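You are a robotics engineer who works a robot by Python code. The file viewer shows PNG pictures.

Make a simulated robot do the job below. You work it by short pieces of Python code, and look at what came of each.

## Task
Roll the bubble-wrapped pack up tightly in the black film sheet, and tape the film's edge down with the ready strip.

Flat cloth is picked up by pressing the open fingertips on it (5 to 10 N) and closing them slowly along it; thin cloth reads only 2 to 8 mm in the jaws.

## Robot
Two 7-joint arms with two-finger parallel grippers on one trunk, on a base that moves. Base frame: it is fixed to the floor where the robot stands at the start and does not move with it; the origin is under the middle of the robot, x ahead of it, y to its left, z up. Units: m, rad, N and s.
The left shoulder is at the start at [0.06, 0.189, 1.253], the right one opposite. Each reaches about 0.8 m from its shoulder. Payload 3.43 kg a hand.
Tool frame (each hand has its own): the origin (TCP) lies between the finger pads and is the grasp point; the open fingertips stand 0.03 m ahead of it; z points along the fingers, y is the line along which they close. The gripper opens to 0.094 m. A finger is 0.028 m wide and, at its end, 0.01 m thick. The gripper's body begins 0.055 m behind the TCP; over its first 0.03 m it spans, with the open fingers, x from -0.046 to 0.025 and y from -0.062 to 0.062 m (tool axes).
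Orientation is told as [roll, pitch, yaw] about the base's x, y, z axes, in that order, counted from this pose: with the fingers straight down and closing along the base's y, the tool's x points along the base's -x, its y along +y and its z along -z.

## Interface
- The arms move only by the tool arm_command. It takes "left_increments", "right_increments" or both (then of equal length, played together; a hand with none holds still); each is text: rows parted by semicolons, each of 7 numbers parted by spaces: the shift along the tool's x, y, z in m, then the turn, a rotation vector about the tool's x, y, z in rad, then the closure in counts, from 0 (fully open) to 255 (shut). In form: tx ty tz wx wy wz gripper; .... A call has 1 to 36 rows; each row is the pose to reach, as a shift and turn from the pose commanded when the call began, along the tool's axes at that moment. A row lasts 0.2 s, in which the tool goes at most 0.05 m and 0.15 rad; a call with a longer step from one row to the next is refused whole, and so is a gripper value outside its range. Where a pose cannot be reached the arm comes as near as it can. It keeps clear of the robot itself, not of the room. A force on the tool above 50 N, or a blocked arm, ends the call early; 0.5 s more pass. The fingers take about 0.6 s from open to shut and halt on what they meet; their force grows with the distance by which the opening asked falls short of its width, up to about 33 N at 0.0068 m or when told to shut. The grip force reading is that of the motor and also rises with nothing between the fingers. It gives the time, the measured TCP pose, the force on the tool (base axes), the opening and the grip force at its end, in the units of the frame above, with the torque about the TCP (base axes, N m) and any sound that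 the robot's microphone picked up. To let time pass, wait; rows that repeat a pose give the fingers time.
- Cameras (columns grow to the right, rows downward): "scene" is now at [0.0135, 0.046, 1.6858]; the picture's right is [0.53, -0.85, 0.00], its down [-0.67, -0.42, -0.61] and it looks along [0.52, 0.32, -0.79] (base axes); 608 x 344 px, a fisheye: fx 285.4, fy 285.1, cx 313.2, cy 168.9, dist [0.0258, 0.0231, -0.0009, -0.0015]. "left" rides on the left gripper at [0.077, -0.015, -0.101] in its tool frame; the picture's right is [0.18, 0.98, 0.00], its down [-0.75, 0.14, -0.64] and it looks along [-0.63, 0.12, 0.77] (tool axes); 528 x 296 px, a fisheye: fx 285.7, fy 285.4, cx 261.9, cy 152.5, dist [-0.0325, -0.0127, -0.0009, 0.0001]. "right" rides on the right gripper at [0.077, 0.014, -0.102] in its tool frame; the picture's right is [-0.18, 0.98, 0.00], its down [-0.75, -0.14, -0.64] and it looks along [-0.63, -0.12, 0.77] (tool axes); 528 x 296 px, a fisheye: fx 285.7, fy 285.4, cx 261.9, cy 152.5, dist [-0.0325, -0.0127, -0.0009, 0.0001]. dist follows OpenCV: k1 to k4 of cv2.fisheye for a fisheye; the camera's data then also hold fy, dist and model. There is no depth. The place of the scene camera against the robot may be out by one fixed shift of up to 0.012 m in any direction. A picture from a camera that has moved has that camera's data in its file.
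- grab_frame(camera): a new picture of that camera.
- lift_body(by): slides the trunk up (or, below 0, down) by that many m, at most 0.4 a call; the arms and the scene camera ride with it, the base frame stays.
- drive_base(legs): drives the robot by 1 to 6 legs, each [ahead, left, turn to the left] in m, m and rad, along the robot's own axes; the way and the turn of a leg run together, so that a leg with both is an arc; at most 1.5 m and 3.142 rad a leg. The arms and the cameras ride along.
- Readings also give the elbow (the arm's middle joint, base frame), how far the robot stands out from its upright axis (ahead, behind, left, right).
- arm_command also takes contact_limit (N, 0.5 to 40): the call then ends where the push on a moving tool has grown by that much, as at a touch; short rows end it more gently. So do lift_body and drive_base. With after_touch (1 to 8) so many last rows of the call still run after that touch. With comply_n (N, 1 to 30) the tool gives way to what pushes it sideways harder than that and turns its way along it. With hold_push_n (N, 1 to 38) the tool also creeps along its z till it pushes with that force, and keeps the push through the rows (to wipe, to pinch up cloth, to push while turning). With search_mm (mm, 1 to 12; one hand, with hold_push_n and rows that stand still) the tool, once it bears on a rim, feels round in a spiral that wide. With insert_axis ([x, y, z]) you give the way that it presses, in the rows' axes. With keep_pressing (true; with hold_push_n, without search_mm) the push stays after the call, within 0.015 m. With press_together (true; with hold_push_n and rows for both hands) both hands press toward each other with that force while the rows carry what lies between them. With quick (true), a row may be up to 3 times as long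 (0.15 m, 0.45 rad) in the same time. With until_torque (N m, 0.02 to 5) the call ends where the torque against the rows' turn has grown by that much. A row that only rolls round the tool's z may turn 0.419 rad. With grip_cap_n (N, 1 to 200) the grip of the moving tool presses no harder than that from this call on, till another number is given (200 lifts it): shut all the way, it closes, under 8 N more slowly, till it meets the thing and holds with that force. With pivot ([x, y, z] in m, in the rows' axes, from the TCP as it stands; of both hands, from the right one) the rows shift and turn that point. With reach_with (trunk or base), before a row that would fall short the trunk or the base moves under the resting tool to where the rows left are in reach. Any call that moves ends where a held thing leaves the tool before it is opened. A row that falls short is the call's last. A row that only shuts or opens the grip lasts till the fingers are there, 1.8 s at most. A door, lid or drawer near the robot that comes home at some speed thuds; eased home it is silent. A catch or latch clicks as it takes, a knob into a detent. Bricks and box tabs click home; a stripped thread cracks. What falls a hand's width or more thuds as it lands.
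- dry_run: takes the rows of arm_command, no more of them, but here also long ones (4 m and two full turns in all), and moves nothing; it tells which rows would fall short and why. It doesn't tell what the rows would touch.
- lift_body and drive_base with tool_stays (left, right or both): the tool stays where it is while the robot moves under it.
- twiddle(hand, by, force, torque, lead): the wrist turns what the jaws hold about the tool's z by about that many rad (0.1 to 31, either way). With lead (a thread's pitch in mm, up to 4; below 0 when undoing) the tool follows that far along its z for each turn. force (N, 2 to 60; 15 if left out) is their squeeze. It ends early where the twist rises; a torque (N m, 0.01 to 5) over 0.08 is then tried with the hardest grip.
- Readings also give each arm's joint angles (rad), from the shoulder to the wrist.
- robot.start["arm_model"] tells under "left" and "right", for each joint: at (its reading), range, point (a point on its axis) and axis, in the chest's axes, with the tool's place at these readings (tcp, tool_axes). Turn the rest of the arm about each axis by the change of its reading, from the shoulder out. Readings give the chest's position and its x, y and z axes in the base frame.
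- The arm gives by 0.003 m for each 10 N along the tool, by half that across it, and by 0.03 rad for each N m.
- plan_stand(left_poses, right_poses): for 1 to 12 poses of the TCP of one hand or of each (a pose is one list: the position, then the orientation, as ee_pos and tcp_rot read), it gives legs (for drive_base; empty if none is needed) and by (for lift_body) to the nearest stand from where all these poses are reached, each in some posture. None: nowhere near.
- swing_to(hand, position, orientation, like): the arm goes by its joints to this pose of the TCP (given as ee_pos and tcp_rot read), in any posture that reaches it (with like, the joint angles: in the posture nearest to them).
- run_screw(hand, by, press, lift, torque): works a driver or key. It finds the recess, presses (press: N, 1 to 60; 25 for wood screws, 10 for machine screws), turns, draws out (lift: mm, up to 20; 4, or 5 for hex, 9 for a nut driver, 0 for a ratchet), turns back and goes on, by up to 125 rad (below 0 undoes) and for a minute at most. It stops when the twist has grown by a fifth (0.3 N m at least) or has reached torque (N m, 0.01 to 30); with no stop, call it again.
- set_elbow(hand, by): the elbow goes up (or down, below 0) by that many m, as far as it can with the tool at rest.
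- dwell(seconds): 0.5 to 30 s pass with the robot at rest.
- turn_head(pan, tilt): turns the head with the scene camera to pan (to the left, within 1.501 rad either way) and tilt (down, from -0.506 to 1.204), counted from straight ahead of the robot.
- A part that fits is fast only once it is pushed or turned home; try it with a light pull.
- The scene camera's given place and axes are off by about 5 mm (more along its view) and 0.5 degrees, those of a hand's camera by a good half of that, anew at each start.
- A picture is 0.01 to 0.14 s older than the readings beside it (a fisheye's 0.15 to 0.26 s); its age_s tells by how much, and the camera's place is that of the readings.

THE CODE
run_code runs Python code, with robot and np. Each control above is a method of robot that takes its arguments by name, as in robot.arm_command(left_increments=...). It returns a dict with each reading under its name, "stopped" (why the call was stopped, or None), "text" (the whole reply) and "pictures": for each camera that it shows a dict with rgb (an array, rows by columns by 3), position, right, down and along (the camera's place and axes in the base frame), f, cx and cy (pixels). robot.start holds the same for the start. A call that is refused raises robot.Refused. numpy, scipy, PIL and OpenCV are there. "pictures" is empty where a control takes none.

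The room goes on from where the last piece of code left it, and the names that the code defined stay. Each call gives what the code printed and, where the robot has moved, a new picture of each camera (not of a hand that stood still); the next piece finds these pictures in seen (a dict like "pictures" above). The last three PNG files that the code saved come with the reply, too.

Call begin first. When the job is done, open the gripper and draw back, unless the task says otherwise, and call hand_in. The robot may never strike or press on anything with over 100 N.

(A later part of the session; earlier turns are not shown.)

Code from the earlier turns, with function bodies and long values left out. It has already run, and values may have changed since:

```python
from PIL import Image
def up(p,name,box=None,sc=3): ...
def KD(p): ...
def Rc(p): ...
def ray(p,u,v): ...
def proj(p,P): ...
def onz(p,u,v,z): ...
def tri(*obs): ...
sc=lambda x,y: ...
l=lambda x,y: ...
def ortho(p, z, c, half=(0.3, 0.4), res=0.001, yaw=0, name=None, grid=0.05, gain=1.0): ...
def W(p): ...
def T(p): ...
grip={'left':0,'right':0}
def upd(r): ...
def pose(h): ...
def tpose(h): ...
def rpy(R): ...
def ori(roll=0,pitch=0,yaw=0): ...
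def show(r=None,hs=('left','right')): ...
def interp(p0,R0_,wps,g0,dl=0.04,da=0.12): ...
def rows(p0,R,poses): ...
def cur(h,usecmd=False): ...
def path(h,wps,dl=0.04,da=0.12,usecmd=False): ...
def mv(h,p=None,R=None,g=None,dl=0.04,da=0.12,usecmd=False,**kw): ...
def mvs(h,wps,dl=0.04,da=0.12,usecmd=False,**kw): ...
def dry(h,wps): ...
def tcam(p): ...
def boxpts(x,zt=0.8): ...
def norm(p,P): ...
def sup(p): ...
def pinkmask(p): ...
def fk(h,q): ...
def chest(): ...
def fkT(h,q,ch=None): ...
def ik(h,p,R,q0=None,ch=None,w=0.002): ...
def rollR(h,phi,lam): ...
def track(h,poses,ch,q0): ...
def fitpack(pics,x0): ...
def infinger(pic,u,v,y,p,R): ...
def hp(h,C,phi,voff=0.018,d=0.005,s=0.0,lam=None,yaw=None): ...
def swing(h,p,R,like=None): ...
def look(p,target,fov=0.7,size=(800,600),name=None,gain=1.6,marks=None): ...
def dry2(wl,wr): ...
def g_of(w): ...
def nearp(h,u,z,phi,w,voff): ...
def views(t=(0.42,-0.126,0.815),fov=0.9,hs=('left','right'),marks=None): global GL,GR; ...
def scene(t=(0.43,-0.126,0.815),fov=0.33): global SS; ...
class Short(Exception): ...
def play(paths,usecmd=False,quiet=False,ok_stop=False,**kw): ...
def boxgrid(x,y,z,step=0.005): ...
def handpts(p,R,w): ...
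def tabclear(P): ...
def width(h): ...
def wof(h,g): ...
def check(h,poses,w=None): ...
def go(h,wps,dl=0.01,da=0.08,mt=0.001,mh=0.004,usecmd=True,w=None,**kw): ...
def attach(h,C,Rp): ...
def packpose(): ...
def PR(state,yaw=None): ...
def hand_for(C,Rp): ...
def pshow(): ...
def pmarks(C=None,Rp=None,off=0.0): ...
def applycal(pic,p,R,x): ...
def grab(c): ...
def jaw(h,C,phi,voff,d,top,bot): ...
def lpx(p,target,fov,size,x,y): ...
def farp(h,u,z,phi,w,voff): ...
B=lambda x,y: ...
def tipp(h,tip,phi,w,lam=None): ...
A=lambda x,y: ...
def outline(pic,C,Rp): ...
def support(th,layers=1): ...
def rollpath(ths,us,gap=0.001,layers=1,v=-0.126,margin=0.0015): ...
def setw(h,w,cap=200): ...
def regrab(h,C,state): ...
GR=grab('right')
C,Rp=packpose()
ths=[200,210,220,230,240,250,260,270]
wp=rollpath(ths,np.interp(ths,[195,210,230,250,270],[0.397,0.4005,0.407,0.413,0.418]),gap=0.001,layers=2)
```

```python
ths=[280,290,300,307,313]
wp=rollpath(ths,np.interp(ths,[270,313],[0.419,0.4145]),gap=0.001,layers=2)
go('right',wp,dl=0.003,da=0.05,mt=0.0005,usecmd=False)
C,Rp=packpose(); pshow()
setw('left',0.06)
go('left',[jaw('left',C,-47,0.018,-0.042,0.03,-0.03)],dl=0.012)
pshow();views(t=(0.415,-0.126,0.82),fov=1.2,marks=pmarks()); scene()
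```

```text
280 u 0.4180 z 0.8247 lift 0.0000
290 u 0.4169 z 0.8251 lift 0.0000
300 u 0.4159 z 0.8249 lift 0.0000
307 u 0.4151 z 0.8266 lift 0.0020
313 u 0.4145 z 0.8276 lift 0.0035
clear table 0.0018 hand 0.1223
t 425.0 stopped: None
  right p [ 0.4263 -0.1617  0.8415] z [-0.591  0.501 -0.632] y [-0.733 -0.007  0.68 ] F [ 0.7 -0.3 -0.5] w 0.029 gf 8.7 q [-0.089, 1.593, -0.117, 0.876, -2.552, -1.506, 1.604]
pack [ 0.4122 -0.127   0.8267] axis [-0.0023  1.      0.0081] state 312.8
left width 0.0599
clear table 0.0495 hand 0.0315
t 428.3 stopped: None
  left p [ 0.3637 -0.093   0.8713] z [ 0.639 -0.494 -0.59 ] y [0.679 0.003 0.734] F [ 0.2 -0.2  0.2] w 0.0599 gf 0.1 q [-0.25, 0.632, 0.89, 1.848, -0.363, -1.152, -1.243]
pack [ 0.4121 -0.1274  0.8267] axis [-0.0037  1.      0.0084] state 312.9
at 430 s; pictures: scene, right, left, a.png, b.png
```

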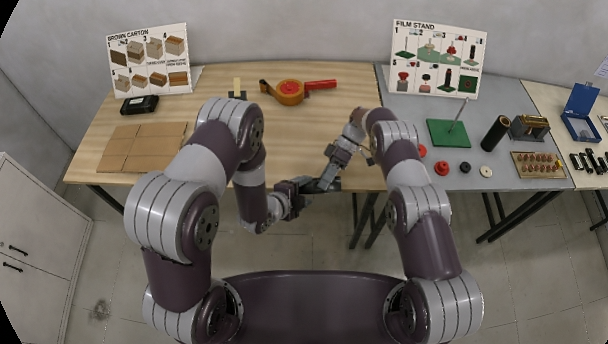

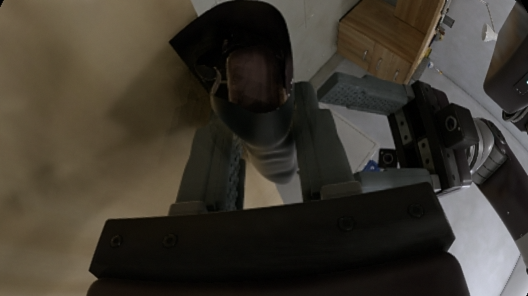

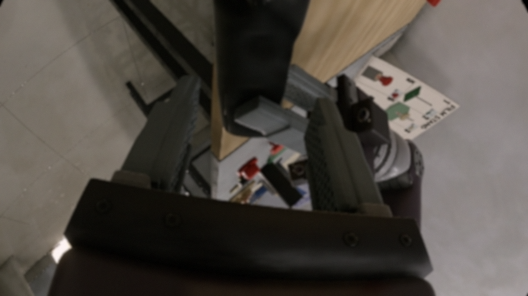

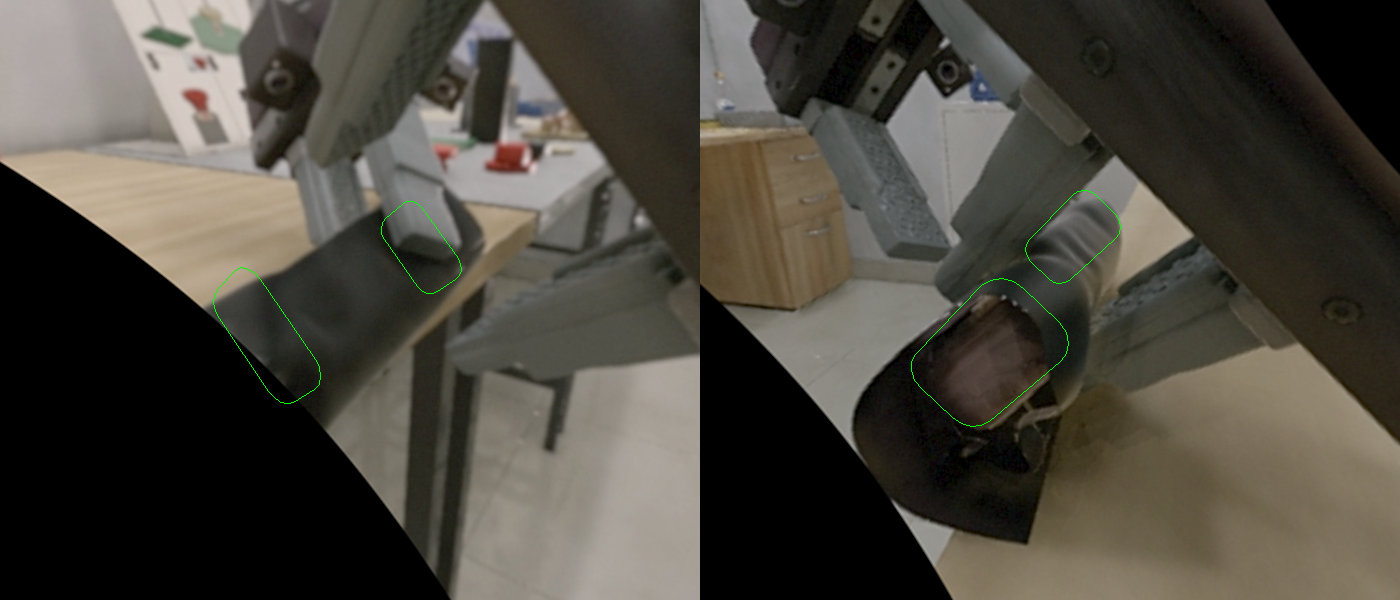

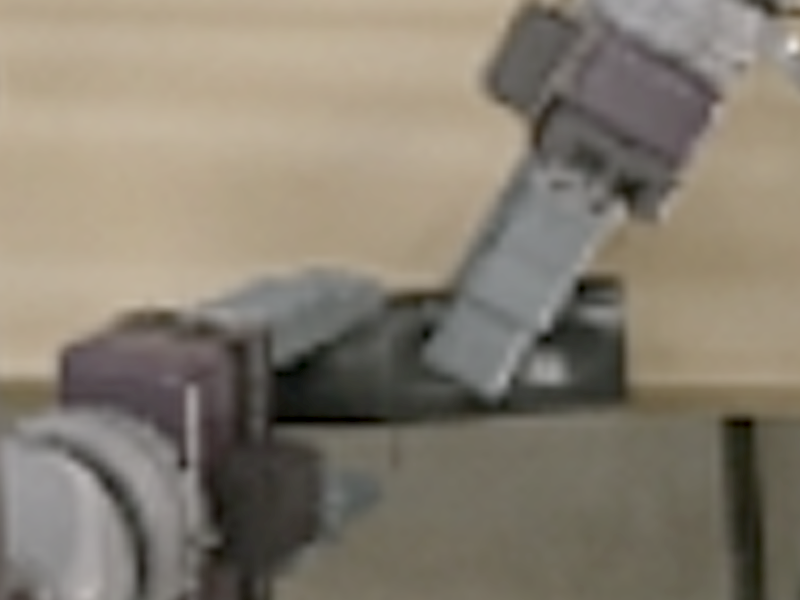

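```python
C,Rp=packpose()
go('left',[jaw('left',C,-47,0.018,-0.024,0.028,-0.032),jaw('left',C,-47,0.018,-0.008,0.0265,-0.0285),jaw('left',C,-47,0.018,0.004,0.0255,-0.026)],dl=0.0025)
GL=grab('left'); look(GL,(0.41,-0.10,0.815),1.2,size=(900,700),name='c.png',gain=2.6,marks=pmarks())
mv('left',None,None,g=255,usecmd=True,grip_cap_n=10)
show(); pshow(); views(t=(0.41,-0.126,0.82),fov=1.3); scene()
```

```text
clear table 0.0071 hand 0.0236
t 438.1 stopped: None
  left p [ 0.3972 -0.0933  0.8393] z [ 0.641 -0.495 -0.587] y [0.676 0.001 0.737] F [-1.  -0.2 -1. ] w 0.0522 gf 0.6 q [-0.22, 0.773, 0.846, 1.681, -0.401, -1.093, -1.222]
t 439.3 stopped: None
  left p [ 0.3969 -0.0928  0.8395] z [ 0.636 -0.498 -0.59 ] y [ 0.679 -0.003  0.734] F [-0.2  0.5  0.7] w 0.0429 gf 9.3 q [-0.216, 0.77, 0.843, 1.684, -0.414, -1.082, -1.22]
  >> left_mean force: [-0.26, 0.16, 0.02]
  >> right_mean force: [0.48, -0.21, -0.46]
t 439.3 stopped: None
  left p [ 0.3969 -0.0928  0.8395] z [ 0.636 -0.498 -0.59 ] y [ 0.679 -0.003  0.734] F [-0.2  0.5  0.7] w 0.0429 gf 9.3 q [-0.216, 0.77, 0.843, 1.684, -0.414, -1.082, -1.22]
  right p [ 0.4258 -0.162   0.8414] z [-0.591  0.501 -0.632] y [-0.733 -0.007  0.68 ] F [-0.9  0.2 -0.2] w 0.0293 gf 9.1 q [-0.089, 1.59, -0.113, 0.881, -2.552, -1.503, 1.602]
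  >> left_mean force: [-0.26, 0.16, 0.02]
  >> right_mean force: [0.48, -0.21, -0.46]
pack [ 0.4118 -0.1274  0.8266] axis [-0.0023  1.      0.0072] state 312.9
at 441 s; pictures: scene, left, c.png, a.png, b.png
```

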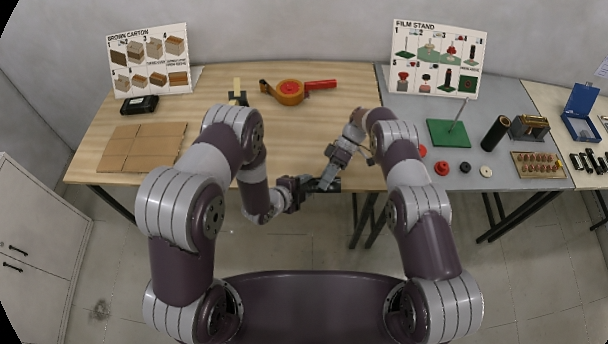

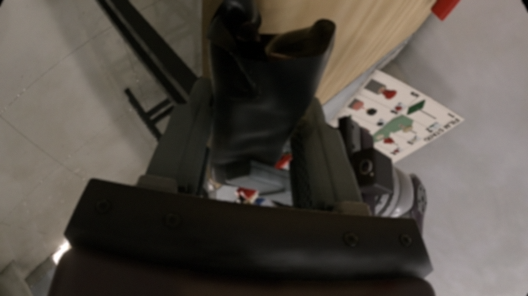

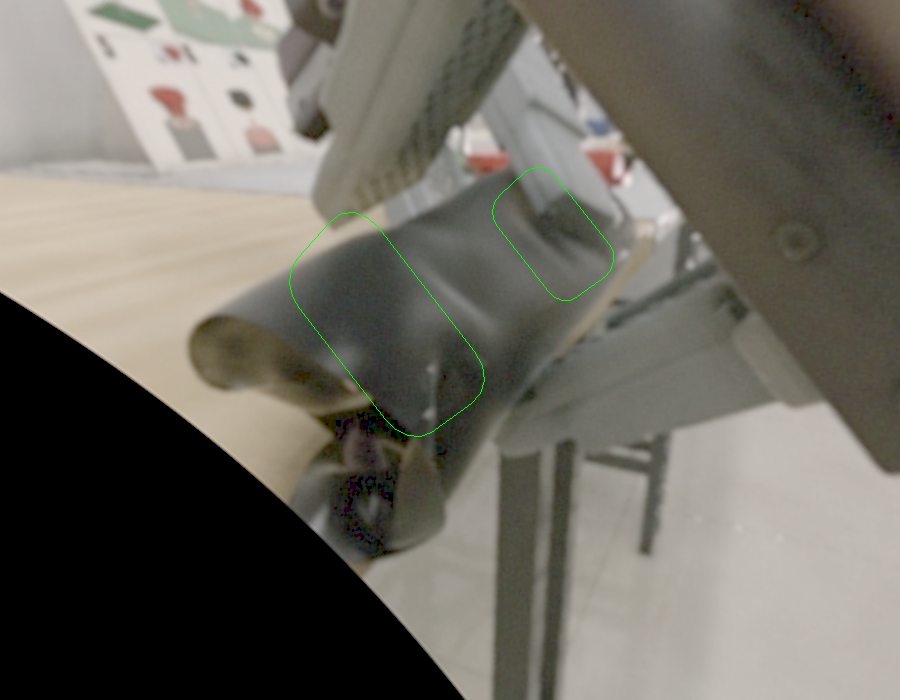

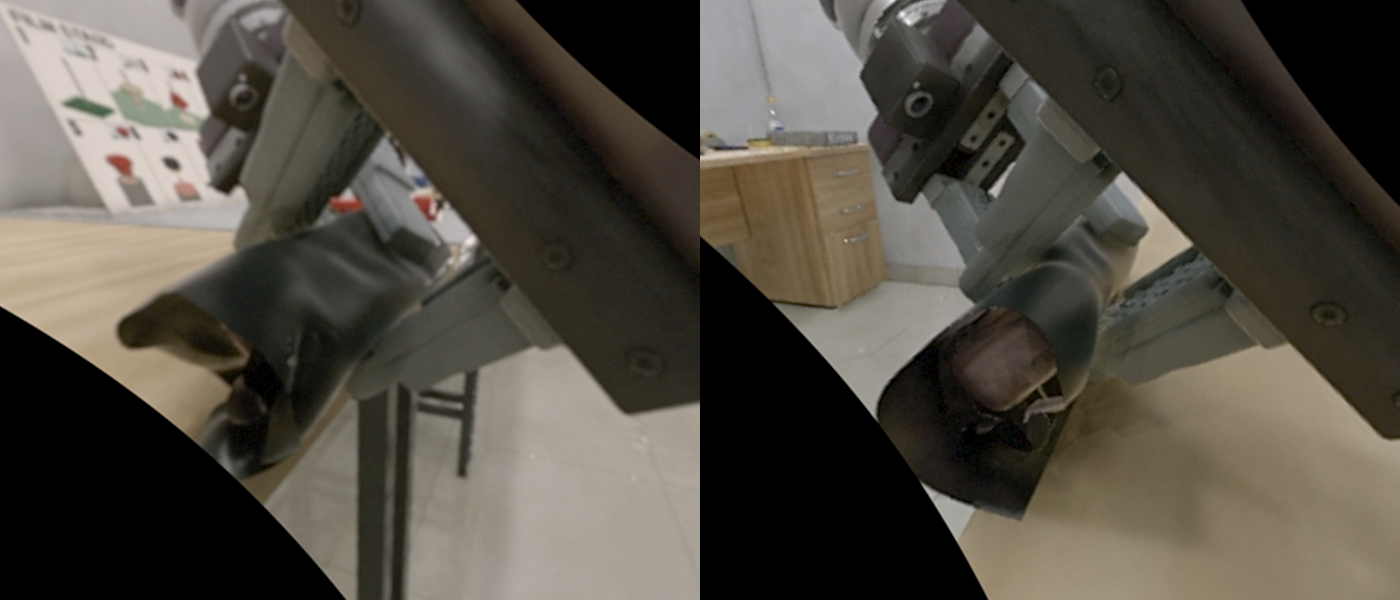

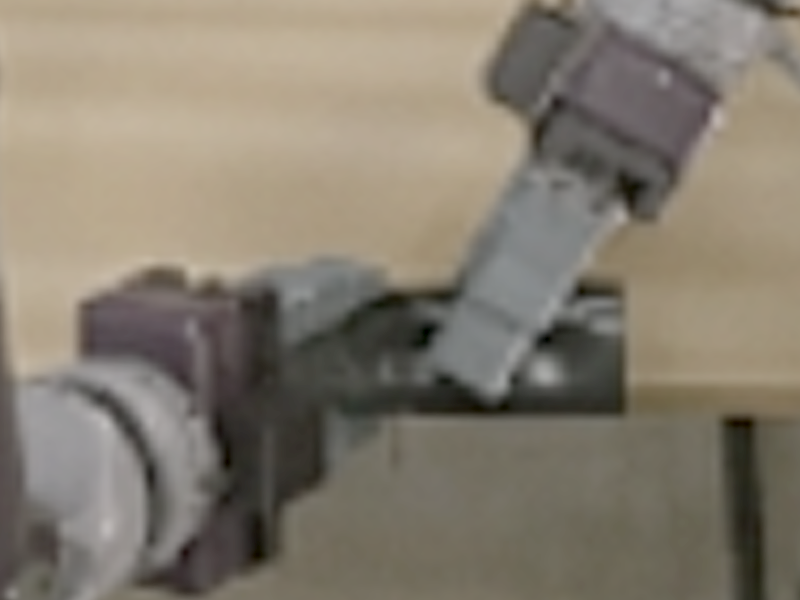

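```python
show()
C,Rp=packpose(); print(C); print(Rp)
views(C,40)
scene()
import inspect
```

```text
t 439.3 stopped: None
  left p [ 0.3969 -0.0928  0.8395] z [ 0.636 -0.498 -0.59 ] y [ 0.679 -0.003  0.734] F [-0.2  0.5  0.7] w 0.0429 gf 9.3 q [-0.216, 0.77, 0.843, 1.684, -0.414, -1.082, -1.22]
  right p [ 0.4258 -0.162   0.8414] z [-0.591  0.501 -0.632] y [-0.733 -0.007  0.68 ] F [-0.9  0.2 -0.2] w 0.0293 gf 9.1 q [-0.089, 1.59, -0.113, 0.881, -2.552, -1.503, 1.602]
  >> left_mean force: [-0.26, 0.16, 0.02]
  >> right_mean force: [0.48, -0.21, -0.46]
[ 0.4118 -0.1274  0.8266]
[[ 0.6803 -0.0023 -0.7329]
 [-0.0037  1.     -0.0066]
 [ 0.7329  0.0072  0.6803]]
at 446 s; pictures: a.png, b.png
```

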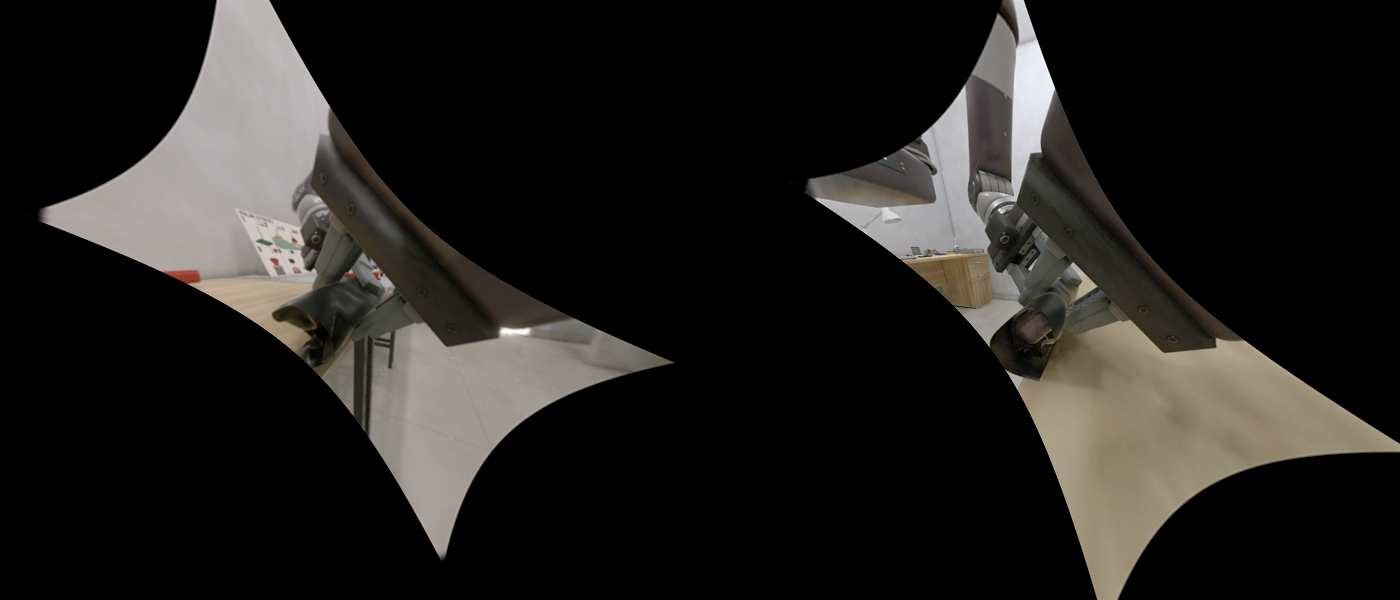

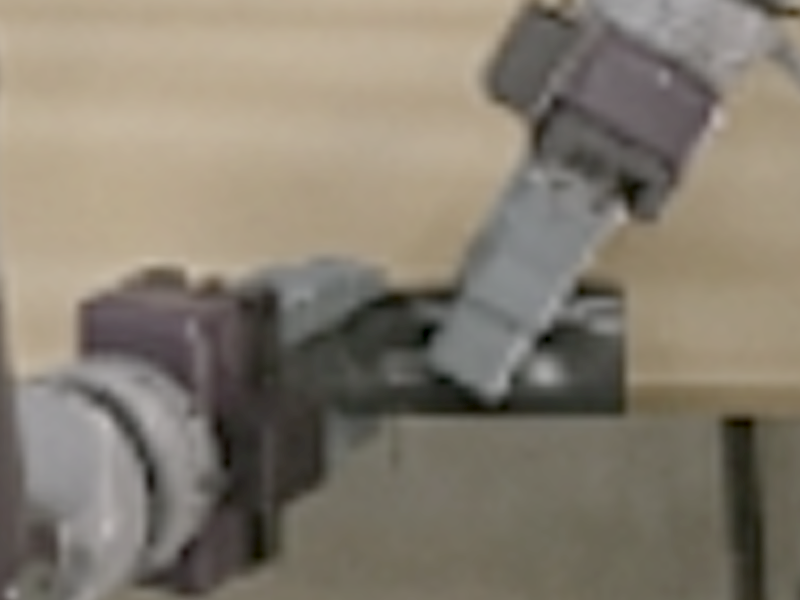

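```python
views(C,0.9)
```

```text
at 449 s; pictures: a.png
```

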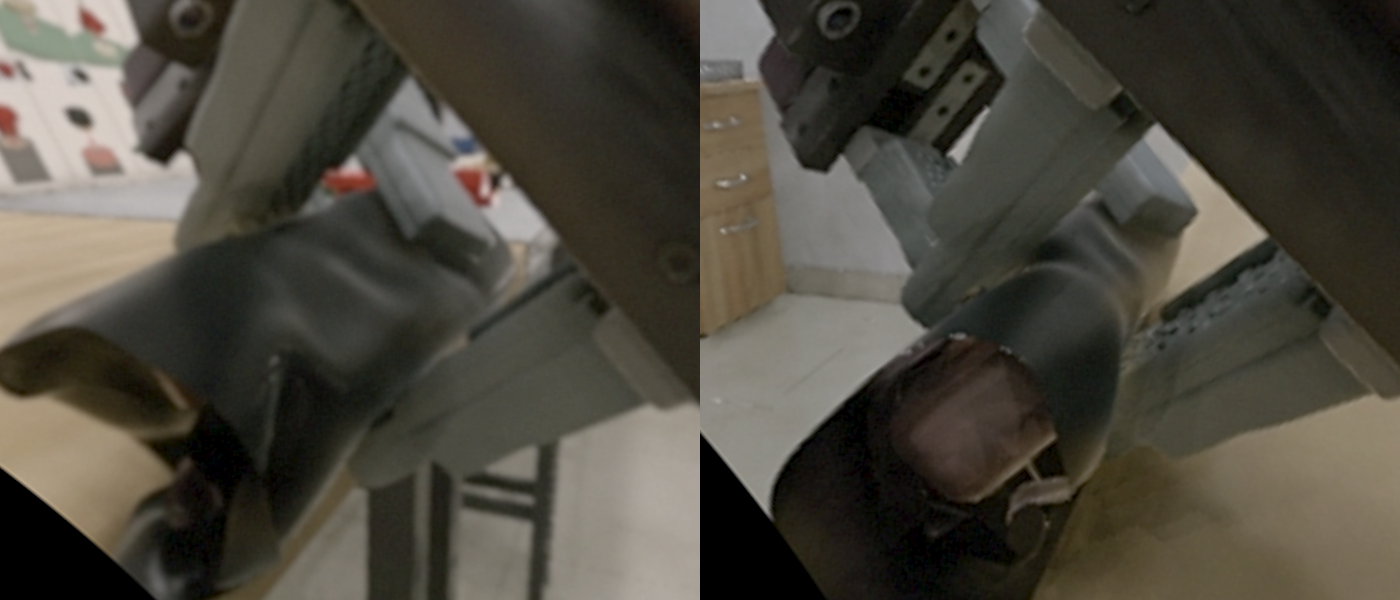

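```python
C,Rp=packpose(); regrab('left',C,313)
setw('right',0.035)
p,R=cur('right',True)
er=np.array([np.sin(np.radians(43)),0,np.cos(np.radians(43))])
go('right',[(p+0.04*er+np.array([0,-0.004,0.002]),R,grip['right'])],dl=0.003,mt=-0.002)
show()
views(C,0.9); scene()
```

```text
pack [ 0.4113 -0.1274  0.8261] axis [0.0017 1.     0.0019] state 312.8
right width 0.0347
clear table 0.0020 hand 0.0208
t 456.8 stopped: None
  right p [ 0.4538 -0.1636  0.8731] z [-0.591  0.501 -0.632] y [-0.733 -0.005  0.681] F [ 0.1 -0.1  0.1] w 0.0352 gf 0.0 q [-0.079, 1.662, -0.187, 0.693, -2.557, -1.663, 1.7]
t 456.8 stopped: None
  left p [ 0.3965 -0.0943  0.8416] z [ 0.635 -0.499 -0.59 ] y [ 0.679 -0.004  0.734] F [ 0.6  0.3 -0.9] w 0.0429 gf 9.0 q [-0.215, 0.771, 0.843, 1.684, -0.415, -1.082, -1.22]
  right p [ 0.4538 -0.1636  0.8731] z [-0.591  0.501 -0.632] y [-0.733 -0.005  0.681] F [ 0.1 -0.1  0.1] w 0.0352 gf 0.0 q [-0.079, 1.662, -0.187, 0.693, -2.557, -1.663, 1.7]
at 458 s; pictures: scene, right, a.png, b.png
```

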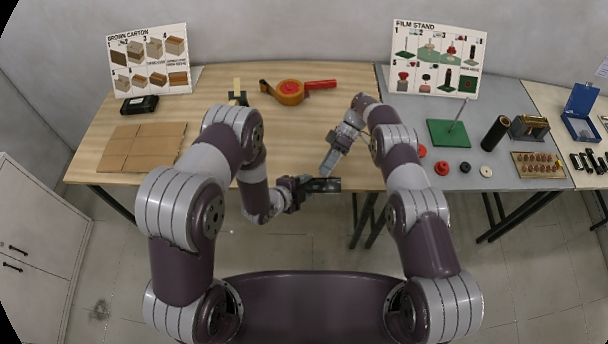

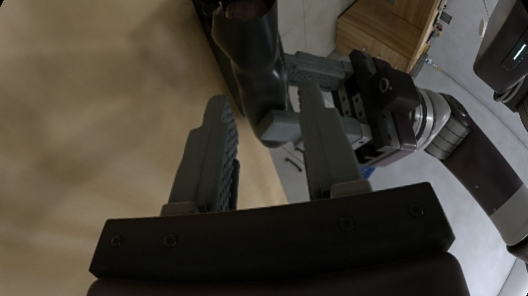

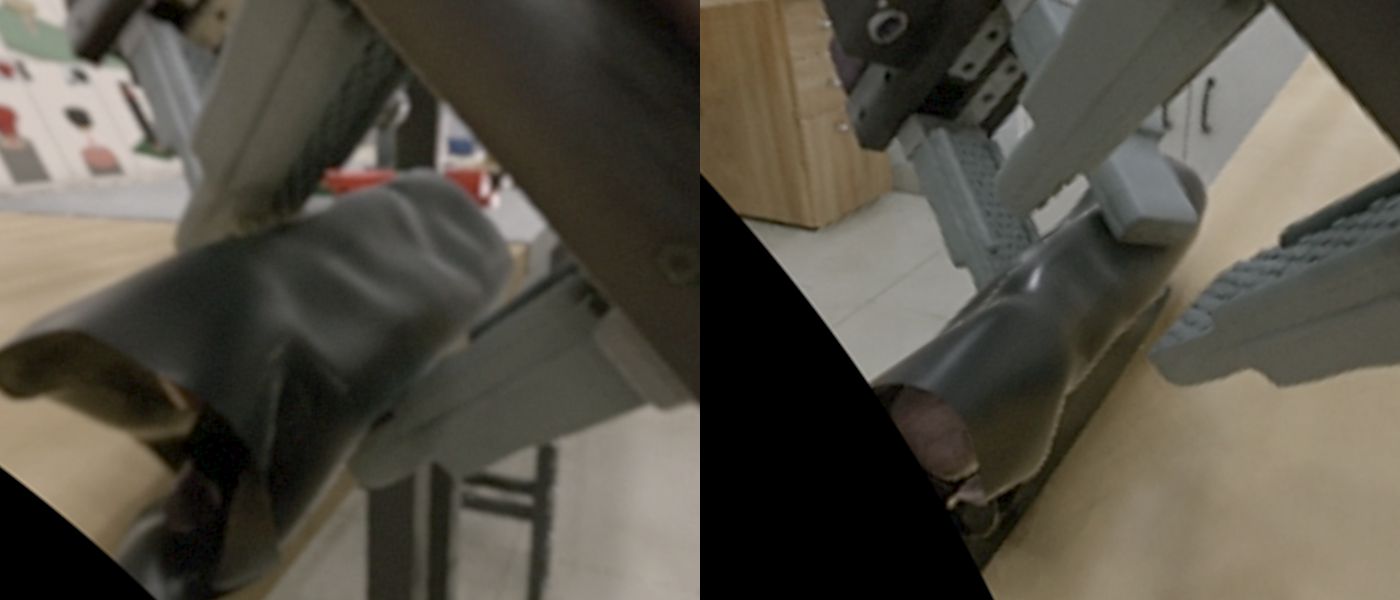

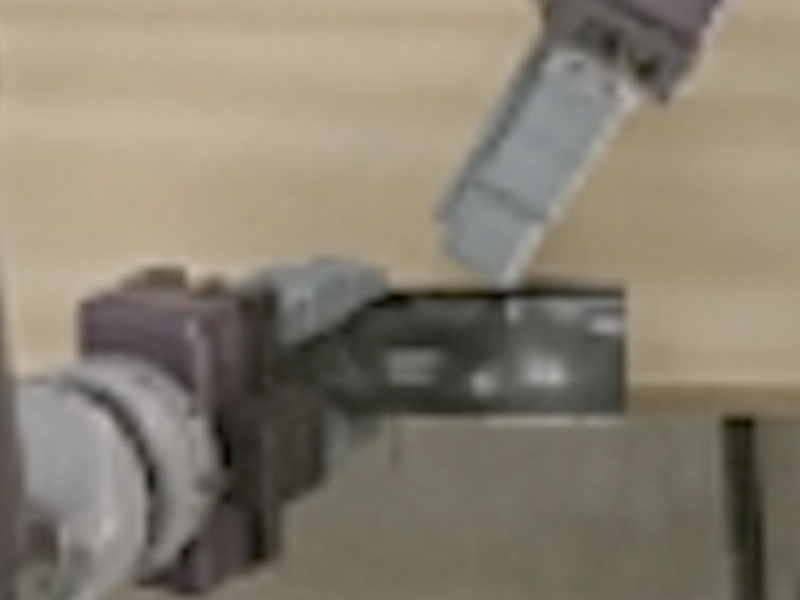

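```python
C,Rp=packpose()
go('right',[hp('right',C+[0.01,0,0],10,0.10,d=-0.05)+(g_of(0.06),)],dl=0.02,da=0.1)
wps=rollpath([313,325,337,348,360],[0.4135,0.417,0.4205,0.424,0.4275],gap=0.002,layers=2)
dry('left',wps)
views(C,0.9); scene()
```

```text
clear table 0.0282 hand 0.0419
t 459.4 stopped: None
  right p [ 0.4312 -0.245   0.9032] z [-0.153  0.503 -0.851] y [-0.985 -0.006  0.173] F [-0.  -0.6  0.1] w 0.0602 gf 0.2 q [0.079, 0.981, 0.079, 1.574, -2.436, -0.857, 0.976]
313 u 0.4135 z 0.8261 lift 0.0010
325 u 0.4170 z 0.8237 lift 0.0000
337 u 0.4205 z 0.8218 lift 0.0000
348 u 0.4240 z 0.8197 lift 0.0000
360 u 0.4275 z 0.8170 lift 0.0000
every row is in reach
at 459 s; pictures: scene, right, a.png, b.png
```

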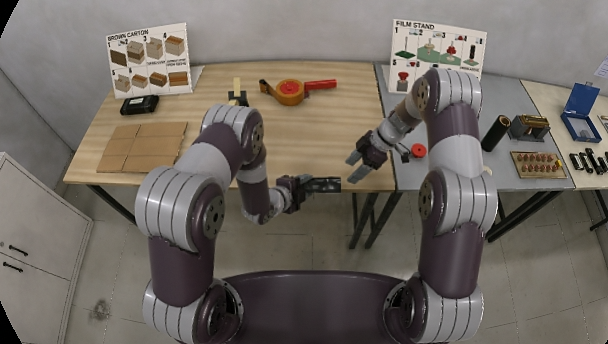

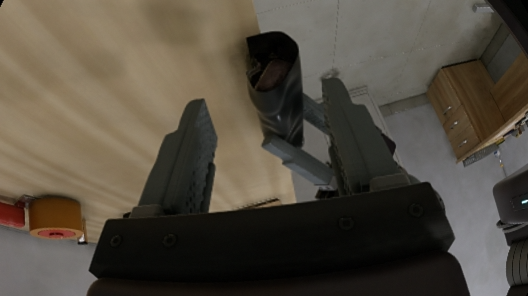

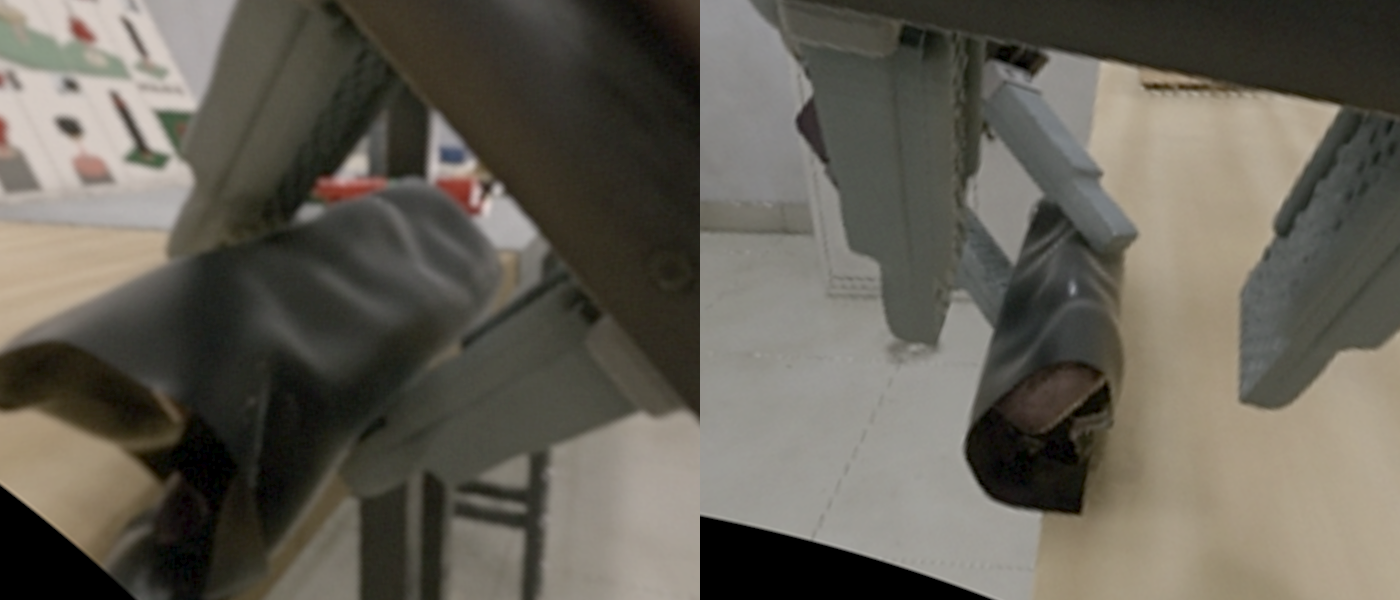

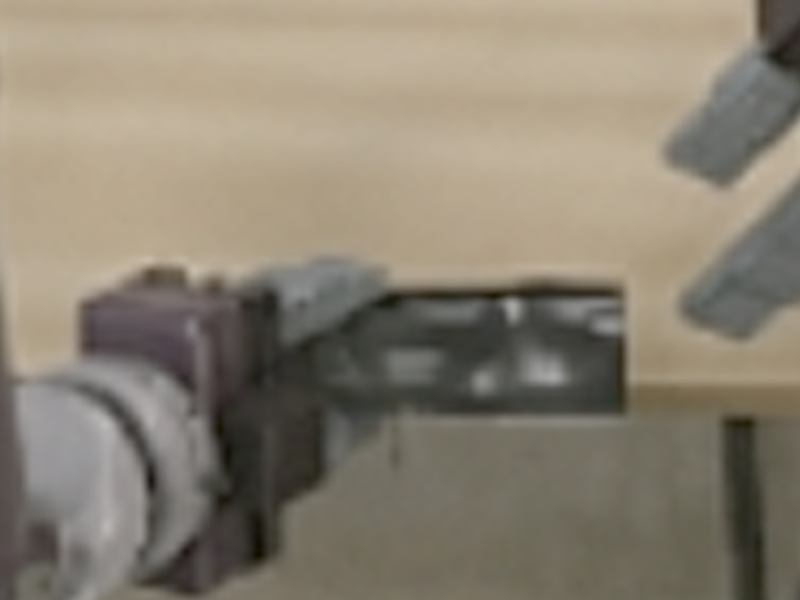

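```python
go('left',wps,dl=0.003,da=0.05,mt=0.0005,contact_limit=6)
pshow(); C,Rp=packpose()
views(C,0.9); scene()
```

```text
clear table 0.0016 hand 0.1047
t 464.0 stopped: None
  left p [ 0.4281 -0.091   0.8352] z [ 0.008 -0.498 -0.867] y [1.    0.004 0.007] F [0.3 0.5 0.6] w 0.0426 gf 8.7 q [-0.129, 1.107, 0.075, 1.651, -1.953, -0.56, 0.586]
pack [ 0.4283 -0.1256  0.8155] axis [-0.0038  1.     -0.    ] state 359.6
at 464 s; pictures: scene, left, a.png, b.png
```

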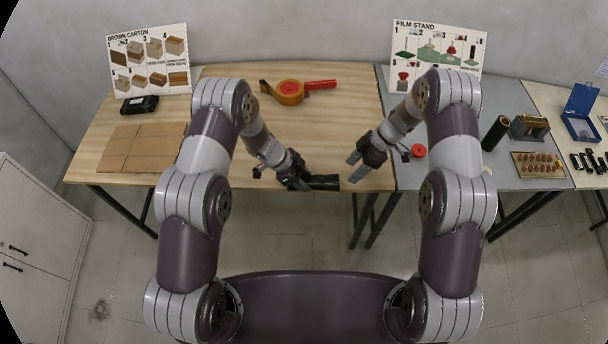

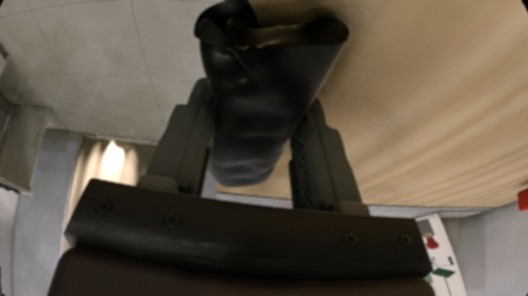

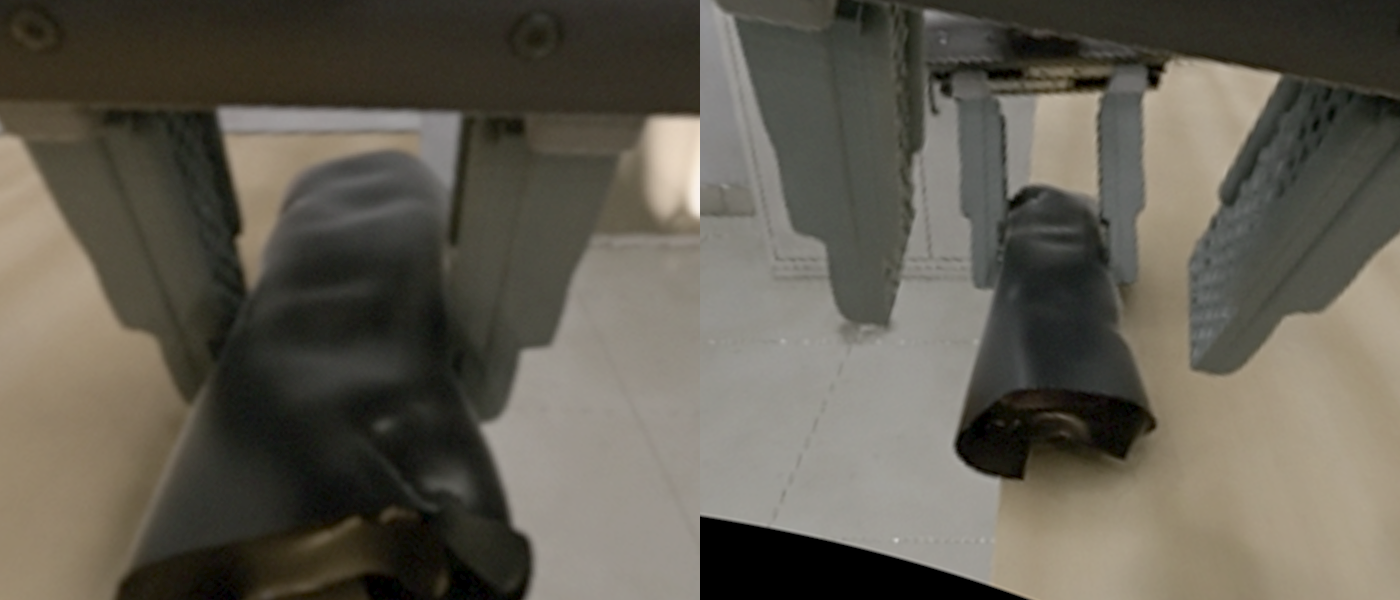

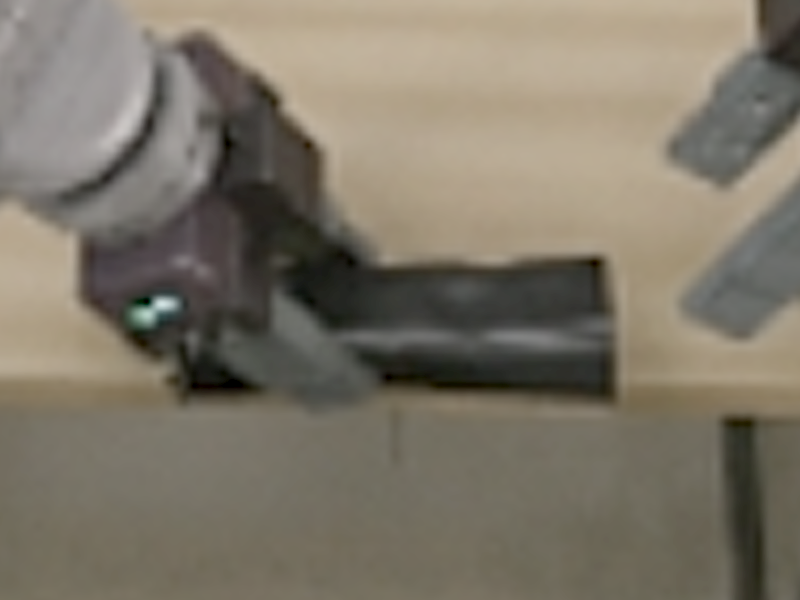

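```python
p,R=hp('right',C,0,0.11,d=-0.03,lam=38)
dry('right',[(p,R,g_of(0.09))])
go('right',[(p,R,g_of(0.09))],dl=0.02,da=0.1)
GR=grab('right'); print(GR['position'])
look(GR,C+[0,-0.06,0],0.7,name='a.png',gain=2.2,marks=pmarks())
```

```text
every row is in reach
clear table 0.0369 hand 0.1138
t 465.3 stopped: None
  right p [ 0.4255 -0.2539  0.8695] z [-0.002  0.621 -0.784] y [-1.    -0.002  0.001] F [-0.6  1.   0. ] w 0.0905 gf 0.1 q [0.166, 0.998, 0.195, 1.609, -2.094, -0.784, 0.482]
[ 0.413  -0.3795  0.9014]
at 465 s; pictures: scene, right, a.png
```

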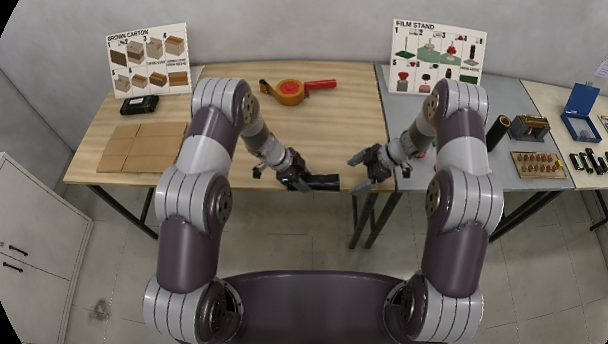

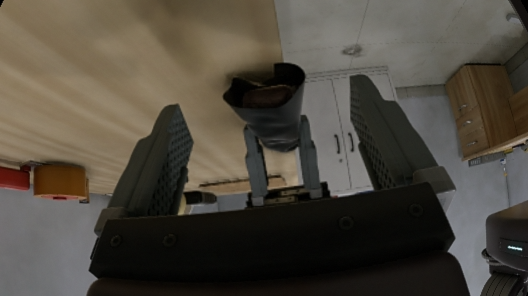

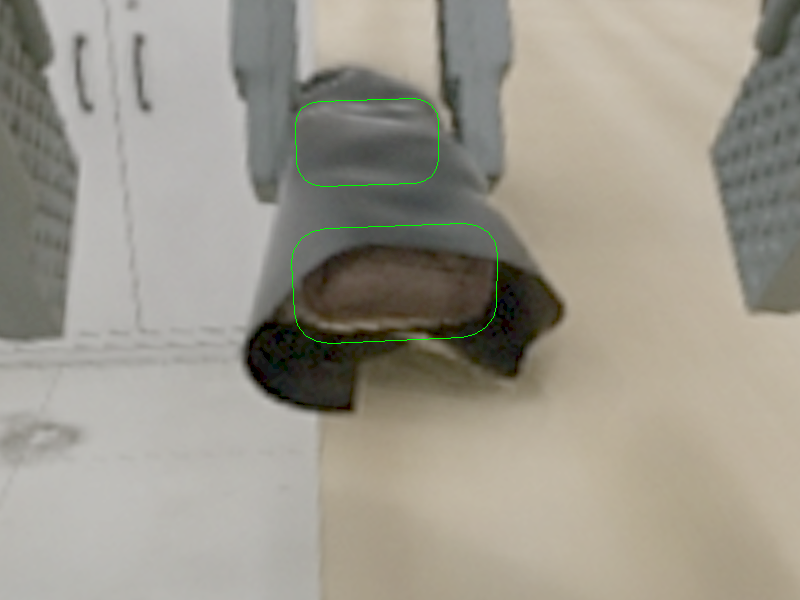

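```python
p,R=cur('left',True)
print('clear',tabclear(handpts(*tpose('left'),width('left'))))
for i in range(3):
    r=mv('left',p+[0,0,-0.001*(i+1)],R,255,usecmd=True,quiet=True)
    r=upd(robot.dwell(seconds=0.5))
    print(i,T(r['left_wrist_force']).round(2),packpose()[0],tabclear(handpts(*tpose('left'),width('left'))))
    if T(r['left_wrist_force'])[2]>2.0: break
C,Rp=packpose()
GR=grab('right')
look(GR,C+[0,-0.06,0],0.7,name='a.png',gain=2.2,marks=pmarks())
```

```text
clear 0.002357810592701459
0 [ 0.15 -1.69  2.2 ] [ 0.428  -0.125   0.8151] 0.0019578105927013922
at 466 s; pictures: scene, a.png
```

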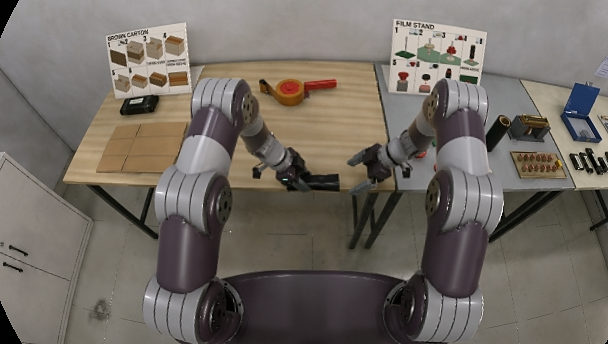

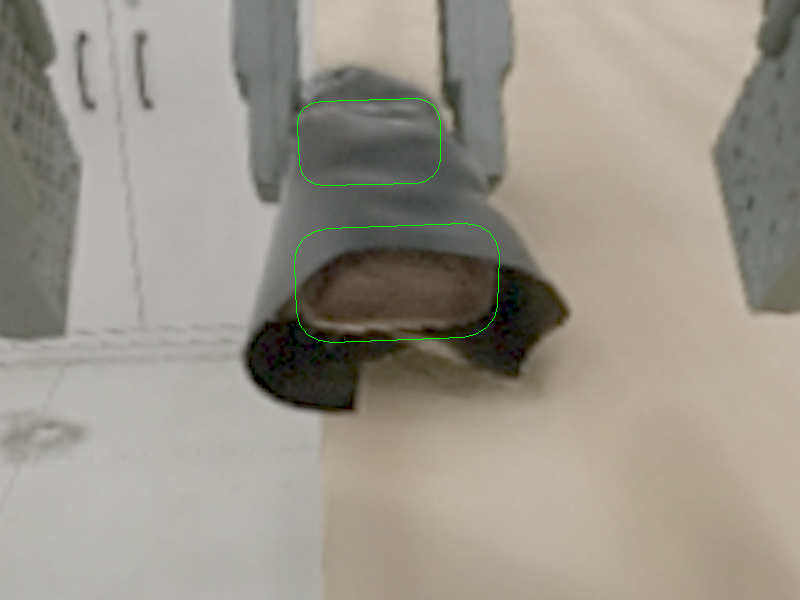

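```python
p,R=cur('left',True)
go('left',[(p+[-0.012,0,0],R,255)],dl=0.002,mt=0.0)
pshow(); C,Rp=packpose()
GR=grab('right'); GL=grab('left')
a=look(GR,C+[0,-0.06,0],0.6,size=(700,600),gain=2.2,marks=pmarks())
b=look(GL,C+[0,0.06,0],1.1,size=(700,600),gain=2.2,marks=pmarks())
Image.fromarray(np.hstack([np.array(b),np.array(a)])).save('a.png'); scene()
```

```text
clear table 0.0027 hand 0.1128
t 467.9 stopped: None
  left p [ 0.4161 -0.091   0.8354] z [ 0.007 -0.496 -0.868] y [1.    0.002 0.007] F [-0.1 -0.8  1.4] w 0.0426 gf 8.8 q [-0.134, 1.079, 0.106, 1.688, -1.885, -0.545, 0.513]
pack [ 0.4163 -0.1256  0.8157] axis [-0.0018  1.      0.0019] state 359.6
at 468 s; pictures: scene, left, a.png, b.png
```

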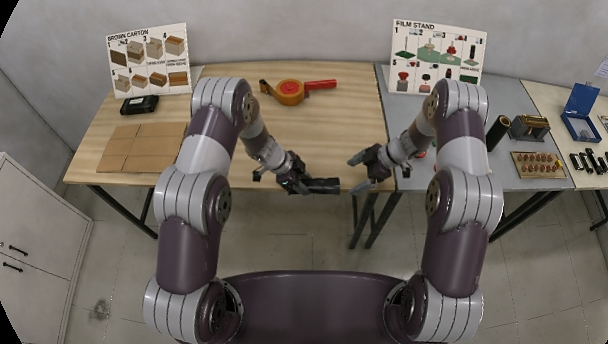

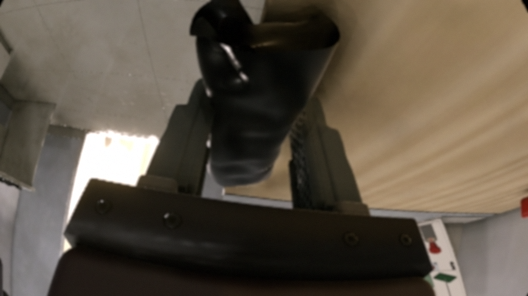

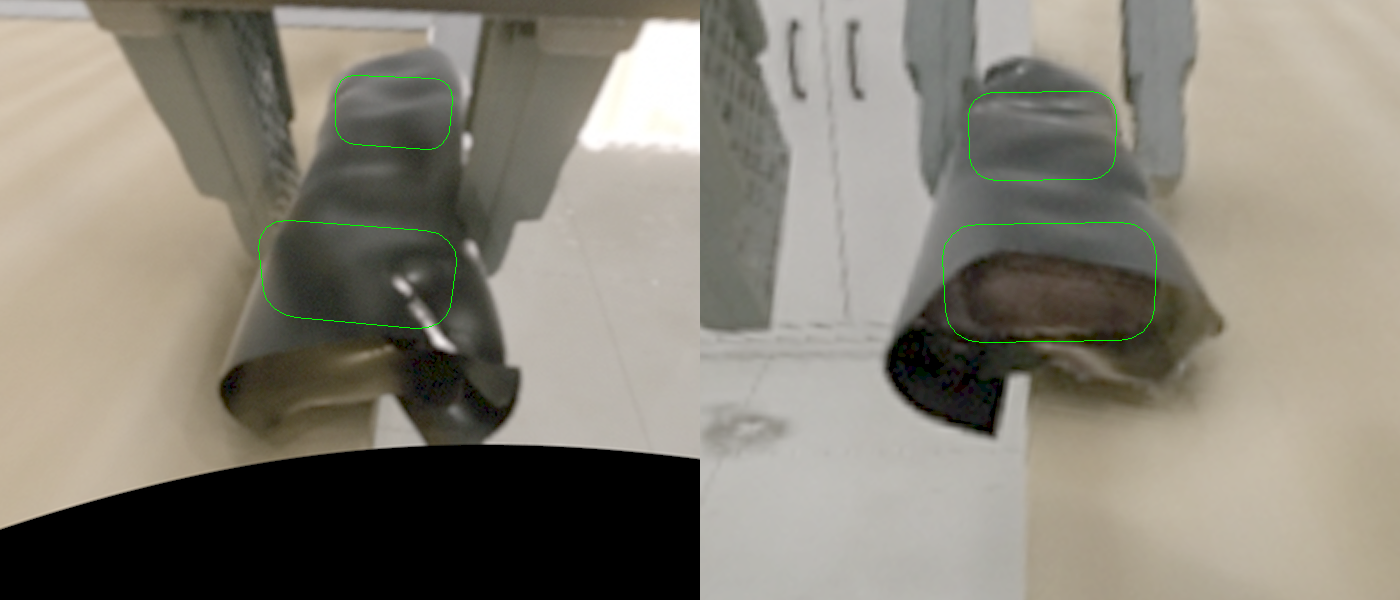

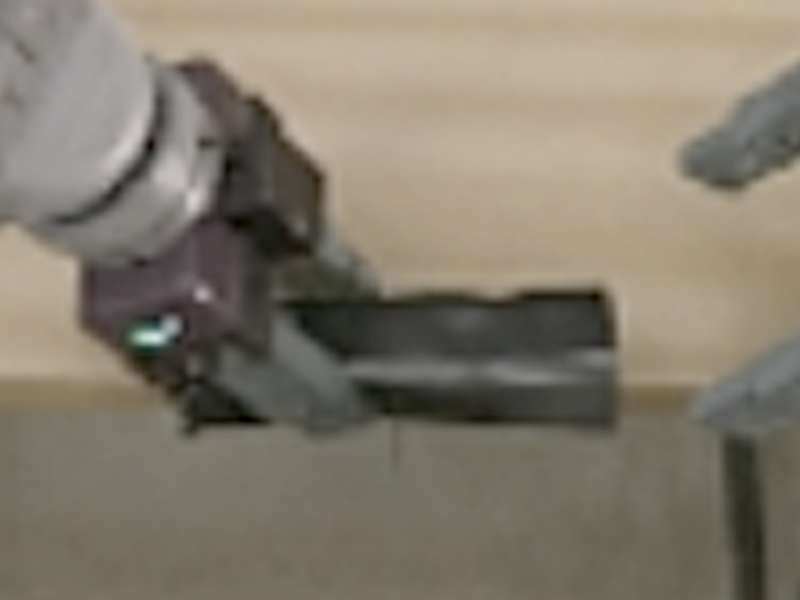

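```python
wps=[hand_for([0.416,-0.126,0.822],PR(368)),hand_for([0.422,-0.126,0.835],PR(385)),hand_for([0.435,-0.126,0.85],PR(405))]
dry('left',wps)
go('left',wps,dl=0.005,da=0.05,mt=0.0)
pshow(); C,Rp=packpose()
wr=[hp('right',C,-30,0.09,d=-0.05)+(g_of(0.09),),hp('right',C,-75,0.06,d=-0.045)+(g_of(0.09),)]
dry('right',wr)
```

```text
every row is in reach
clear table 0.0032 hand 0.1070
t 471.6 stopped: None
  left p [ 0.4502 -0.0909  0.8619] z [-0.607 -0.497 -0.621] y [ 0.715  0.001 -0.699] F [ 0.5 -0.6 -0.8] w 0.0426 gf 8.5 q [-0.096, 1.765, -0.248, 0.613, -2.553, -1.714, 1.744]
pack [ 0.4365 -0.1255  0.8478] axis [-0.0003  1.      0.0018] state 44.4
every row is in reach
at 472 s; pictures: scene, left
```

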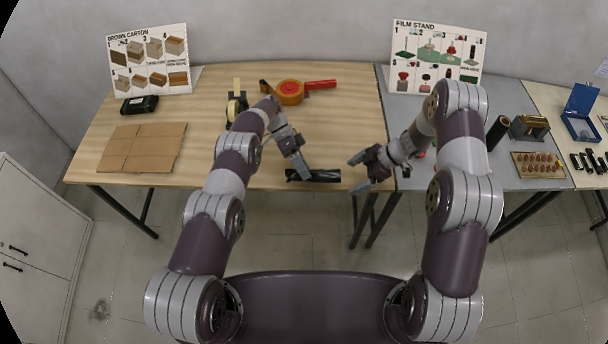

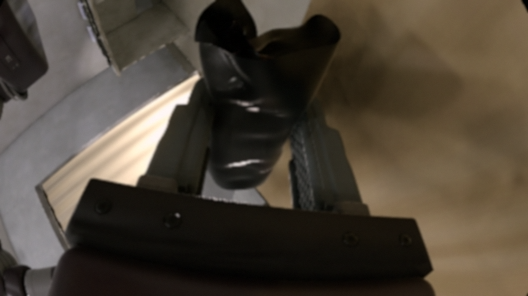

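```python
go('right',wr,dl=0.025,da=0.1)
GR=grab('right'); GL=grab('left'); print(GR['position'])
a=look(GR,C+[0,-0.02,0],0.8,size=(800,600),gain=2.2,marks=pmarks())
b=look(GL,C+[0,0.05,0],1.1,size=(700,600),gain=2.2,marks=pmarks())
Image.fromarray(np.hstack([np.array(b),np.array(a)])).save('a.png'); scene(C)
```

```text
clear table 0.0244 hand 0.0673
t 475.1 stopped: None
  right p [ 0.3657 -0.2015  0.8645] z [ 0.835  0.505 -0.217] y [-0.255  0.006 -0.967] F [ 0.8 -0.5 -0.1] w 0.0905 gf 0.0 q [-0.054, 0.86, 1.122, 1.55, -0.473, -1.702, -1.613]
[ 0.3159 -0.3198  0.8652]
at 475 s; pictures: scene, right, a.png, b.png
```

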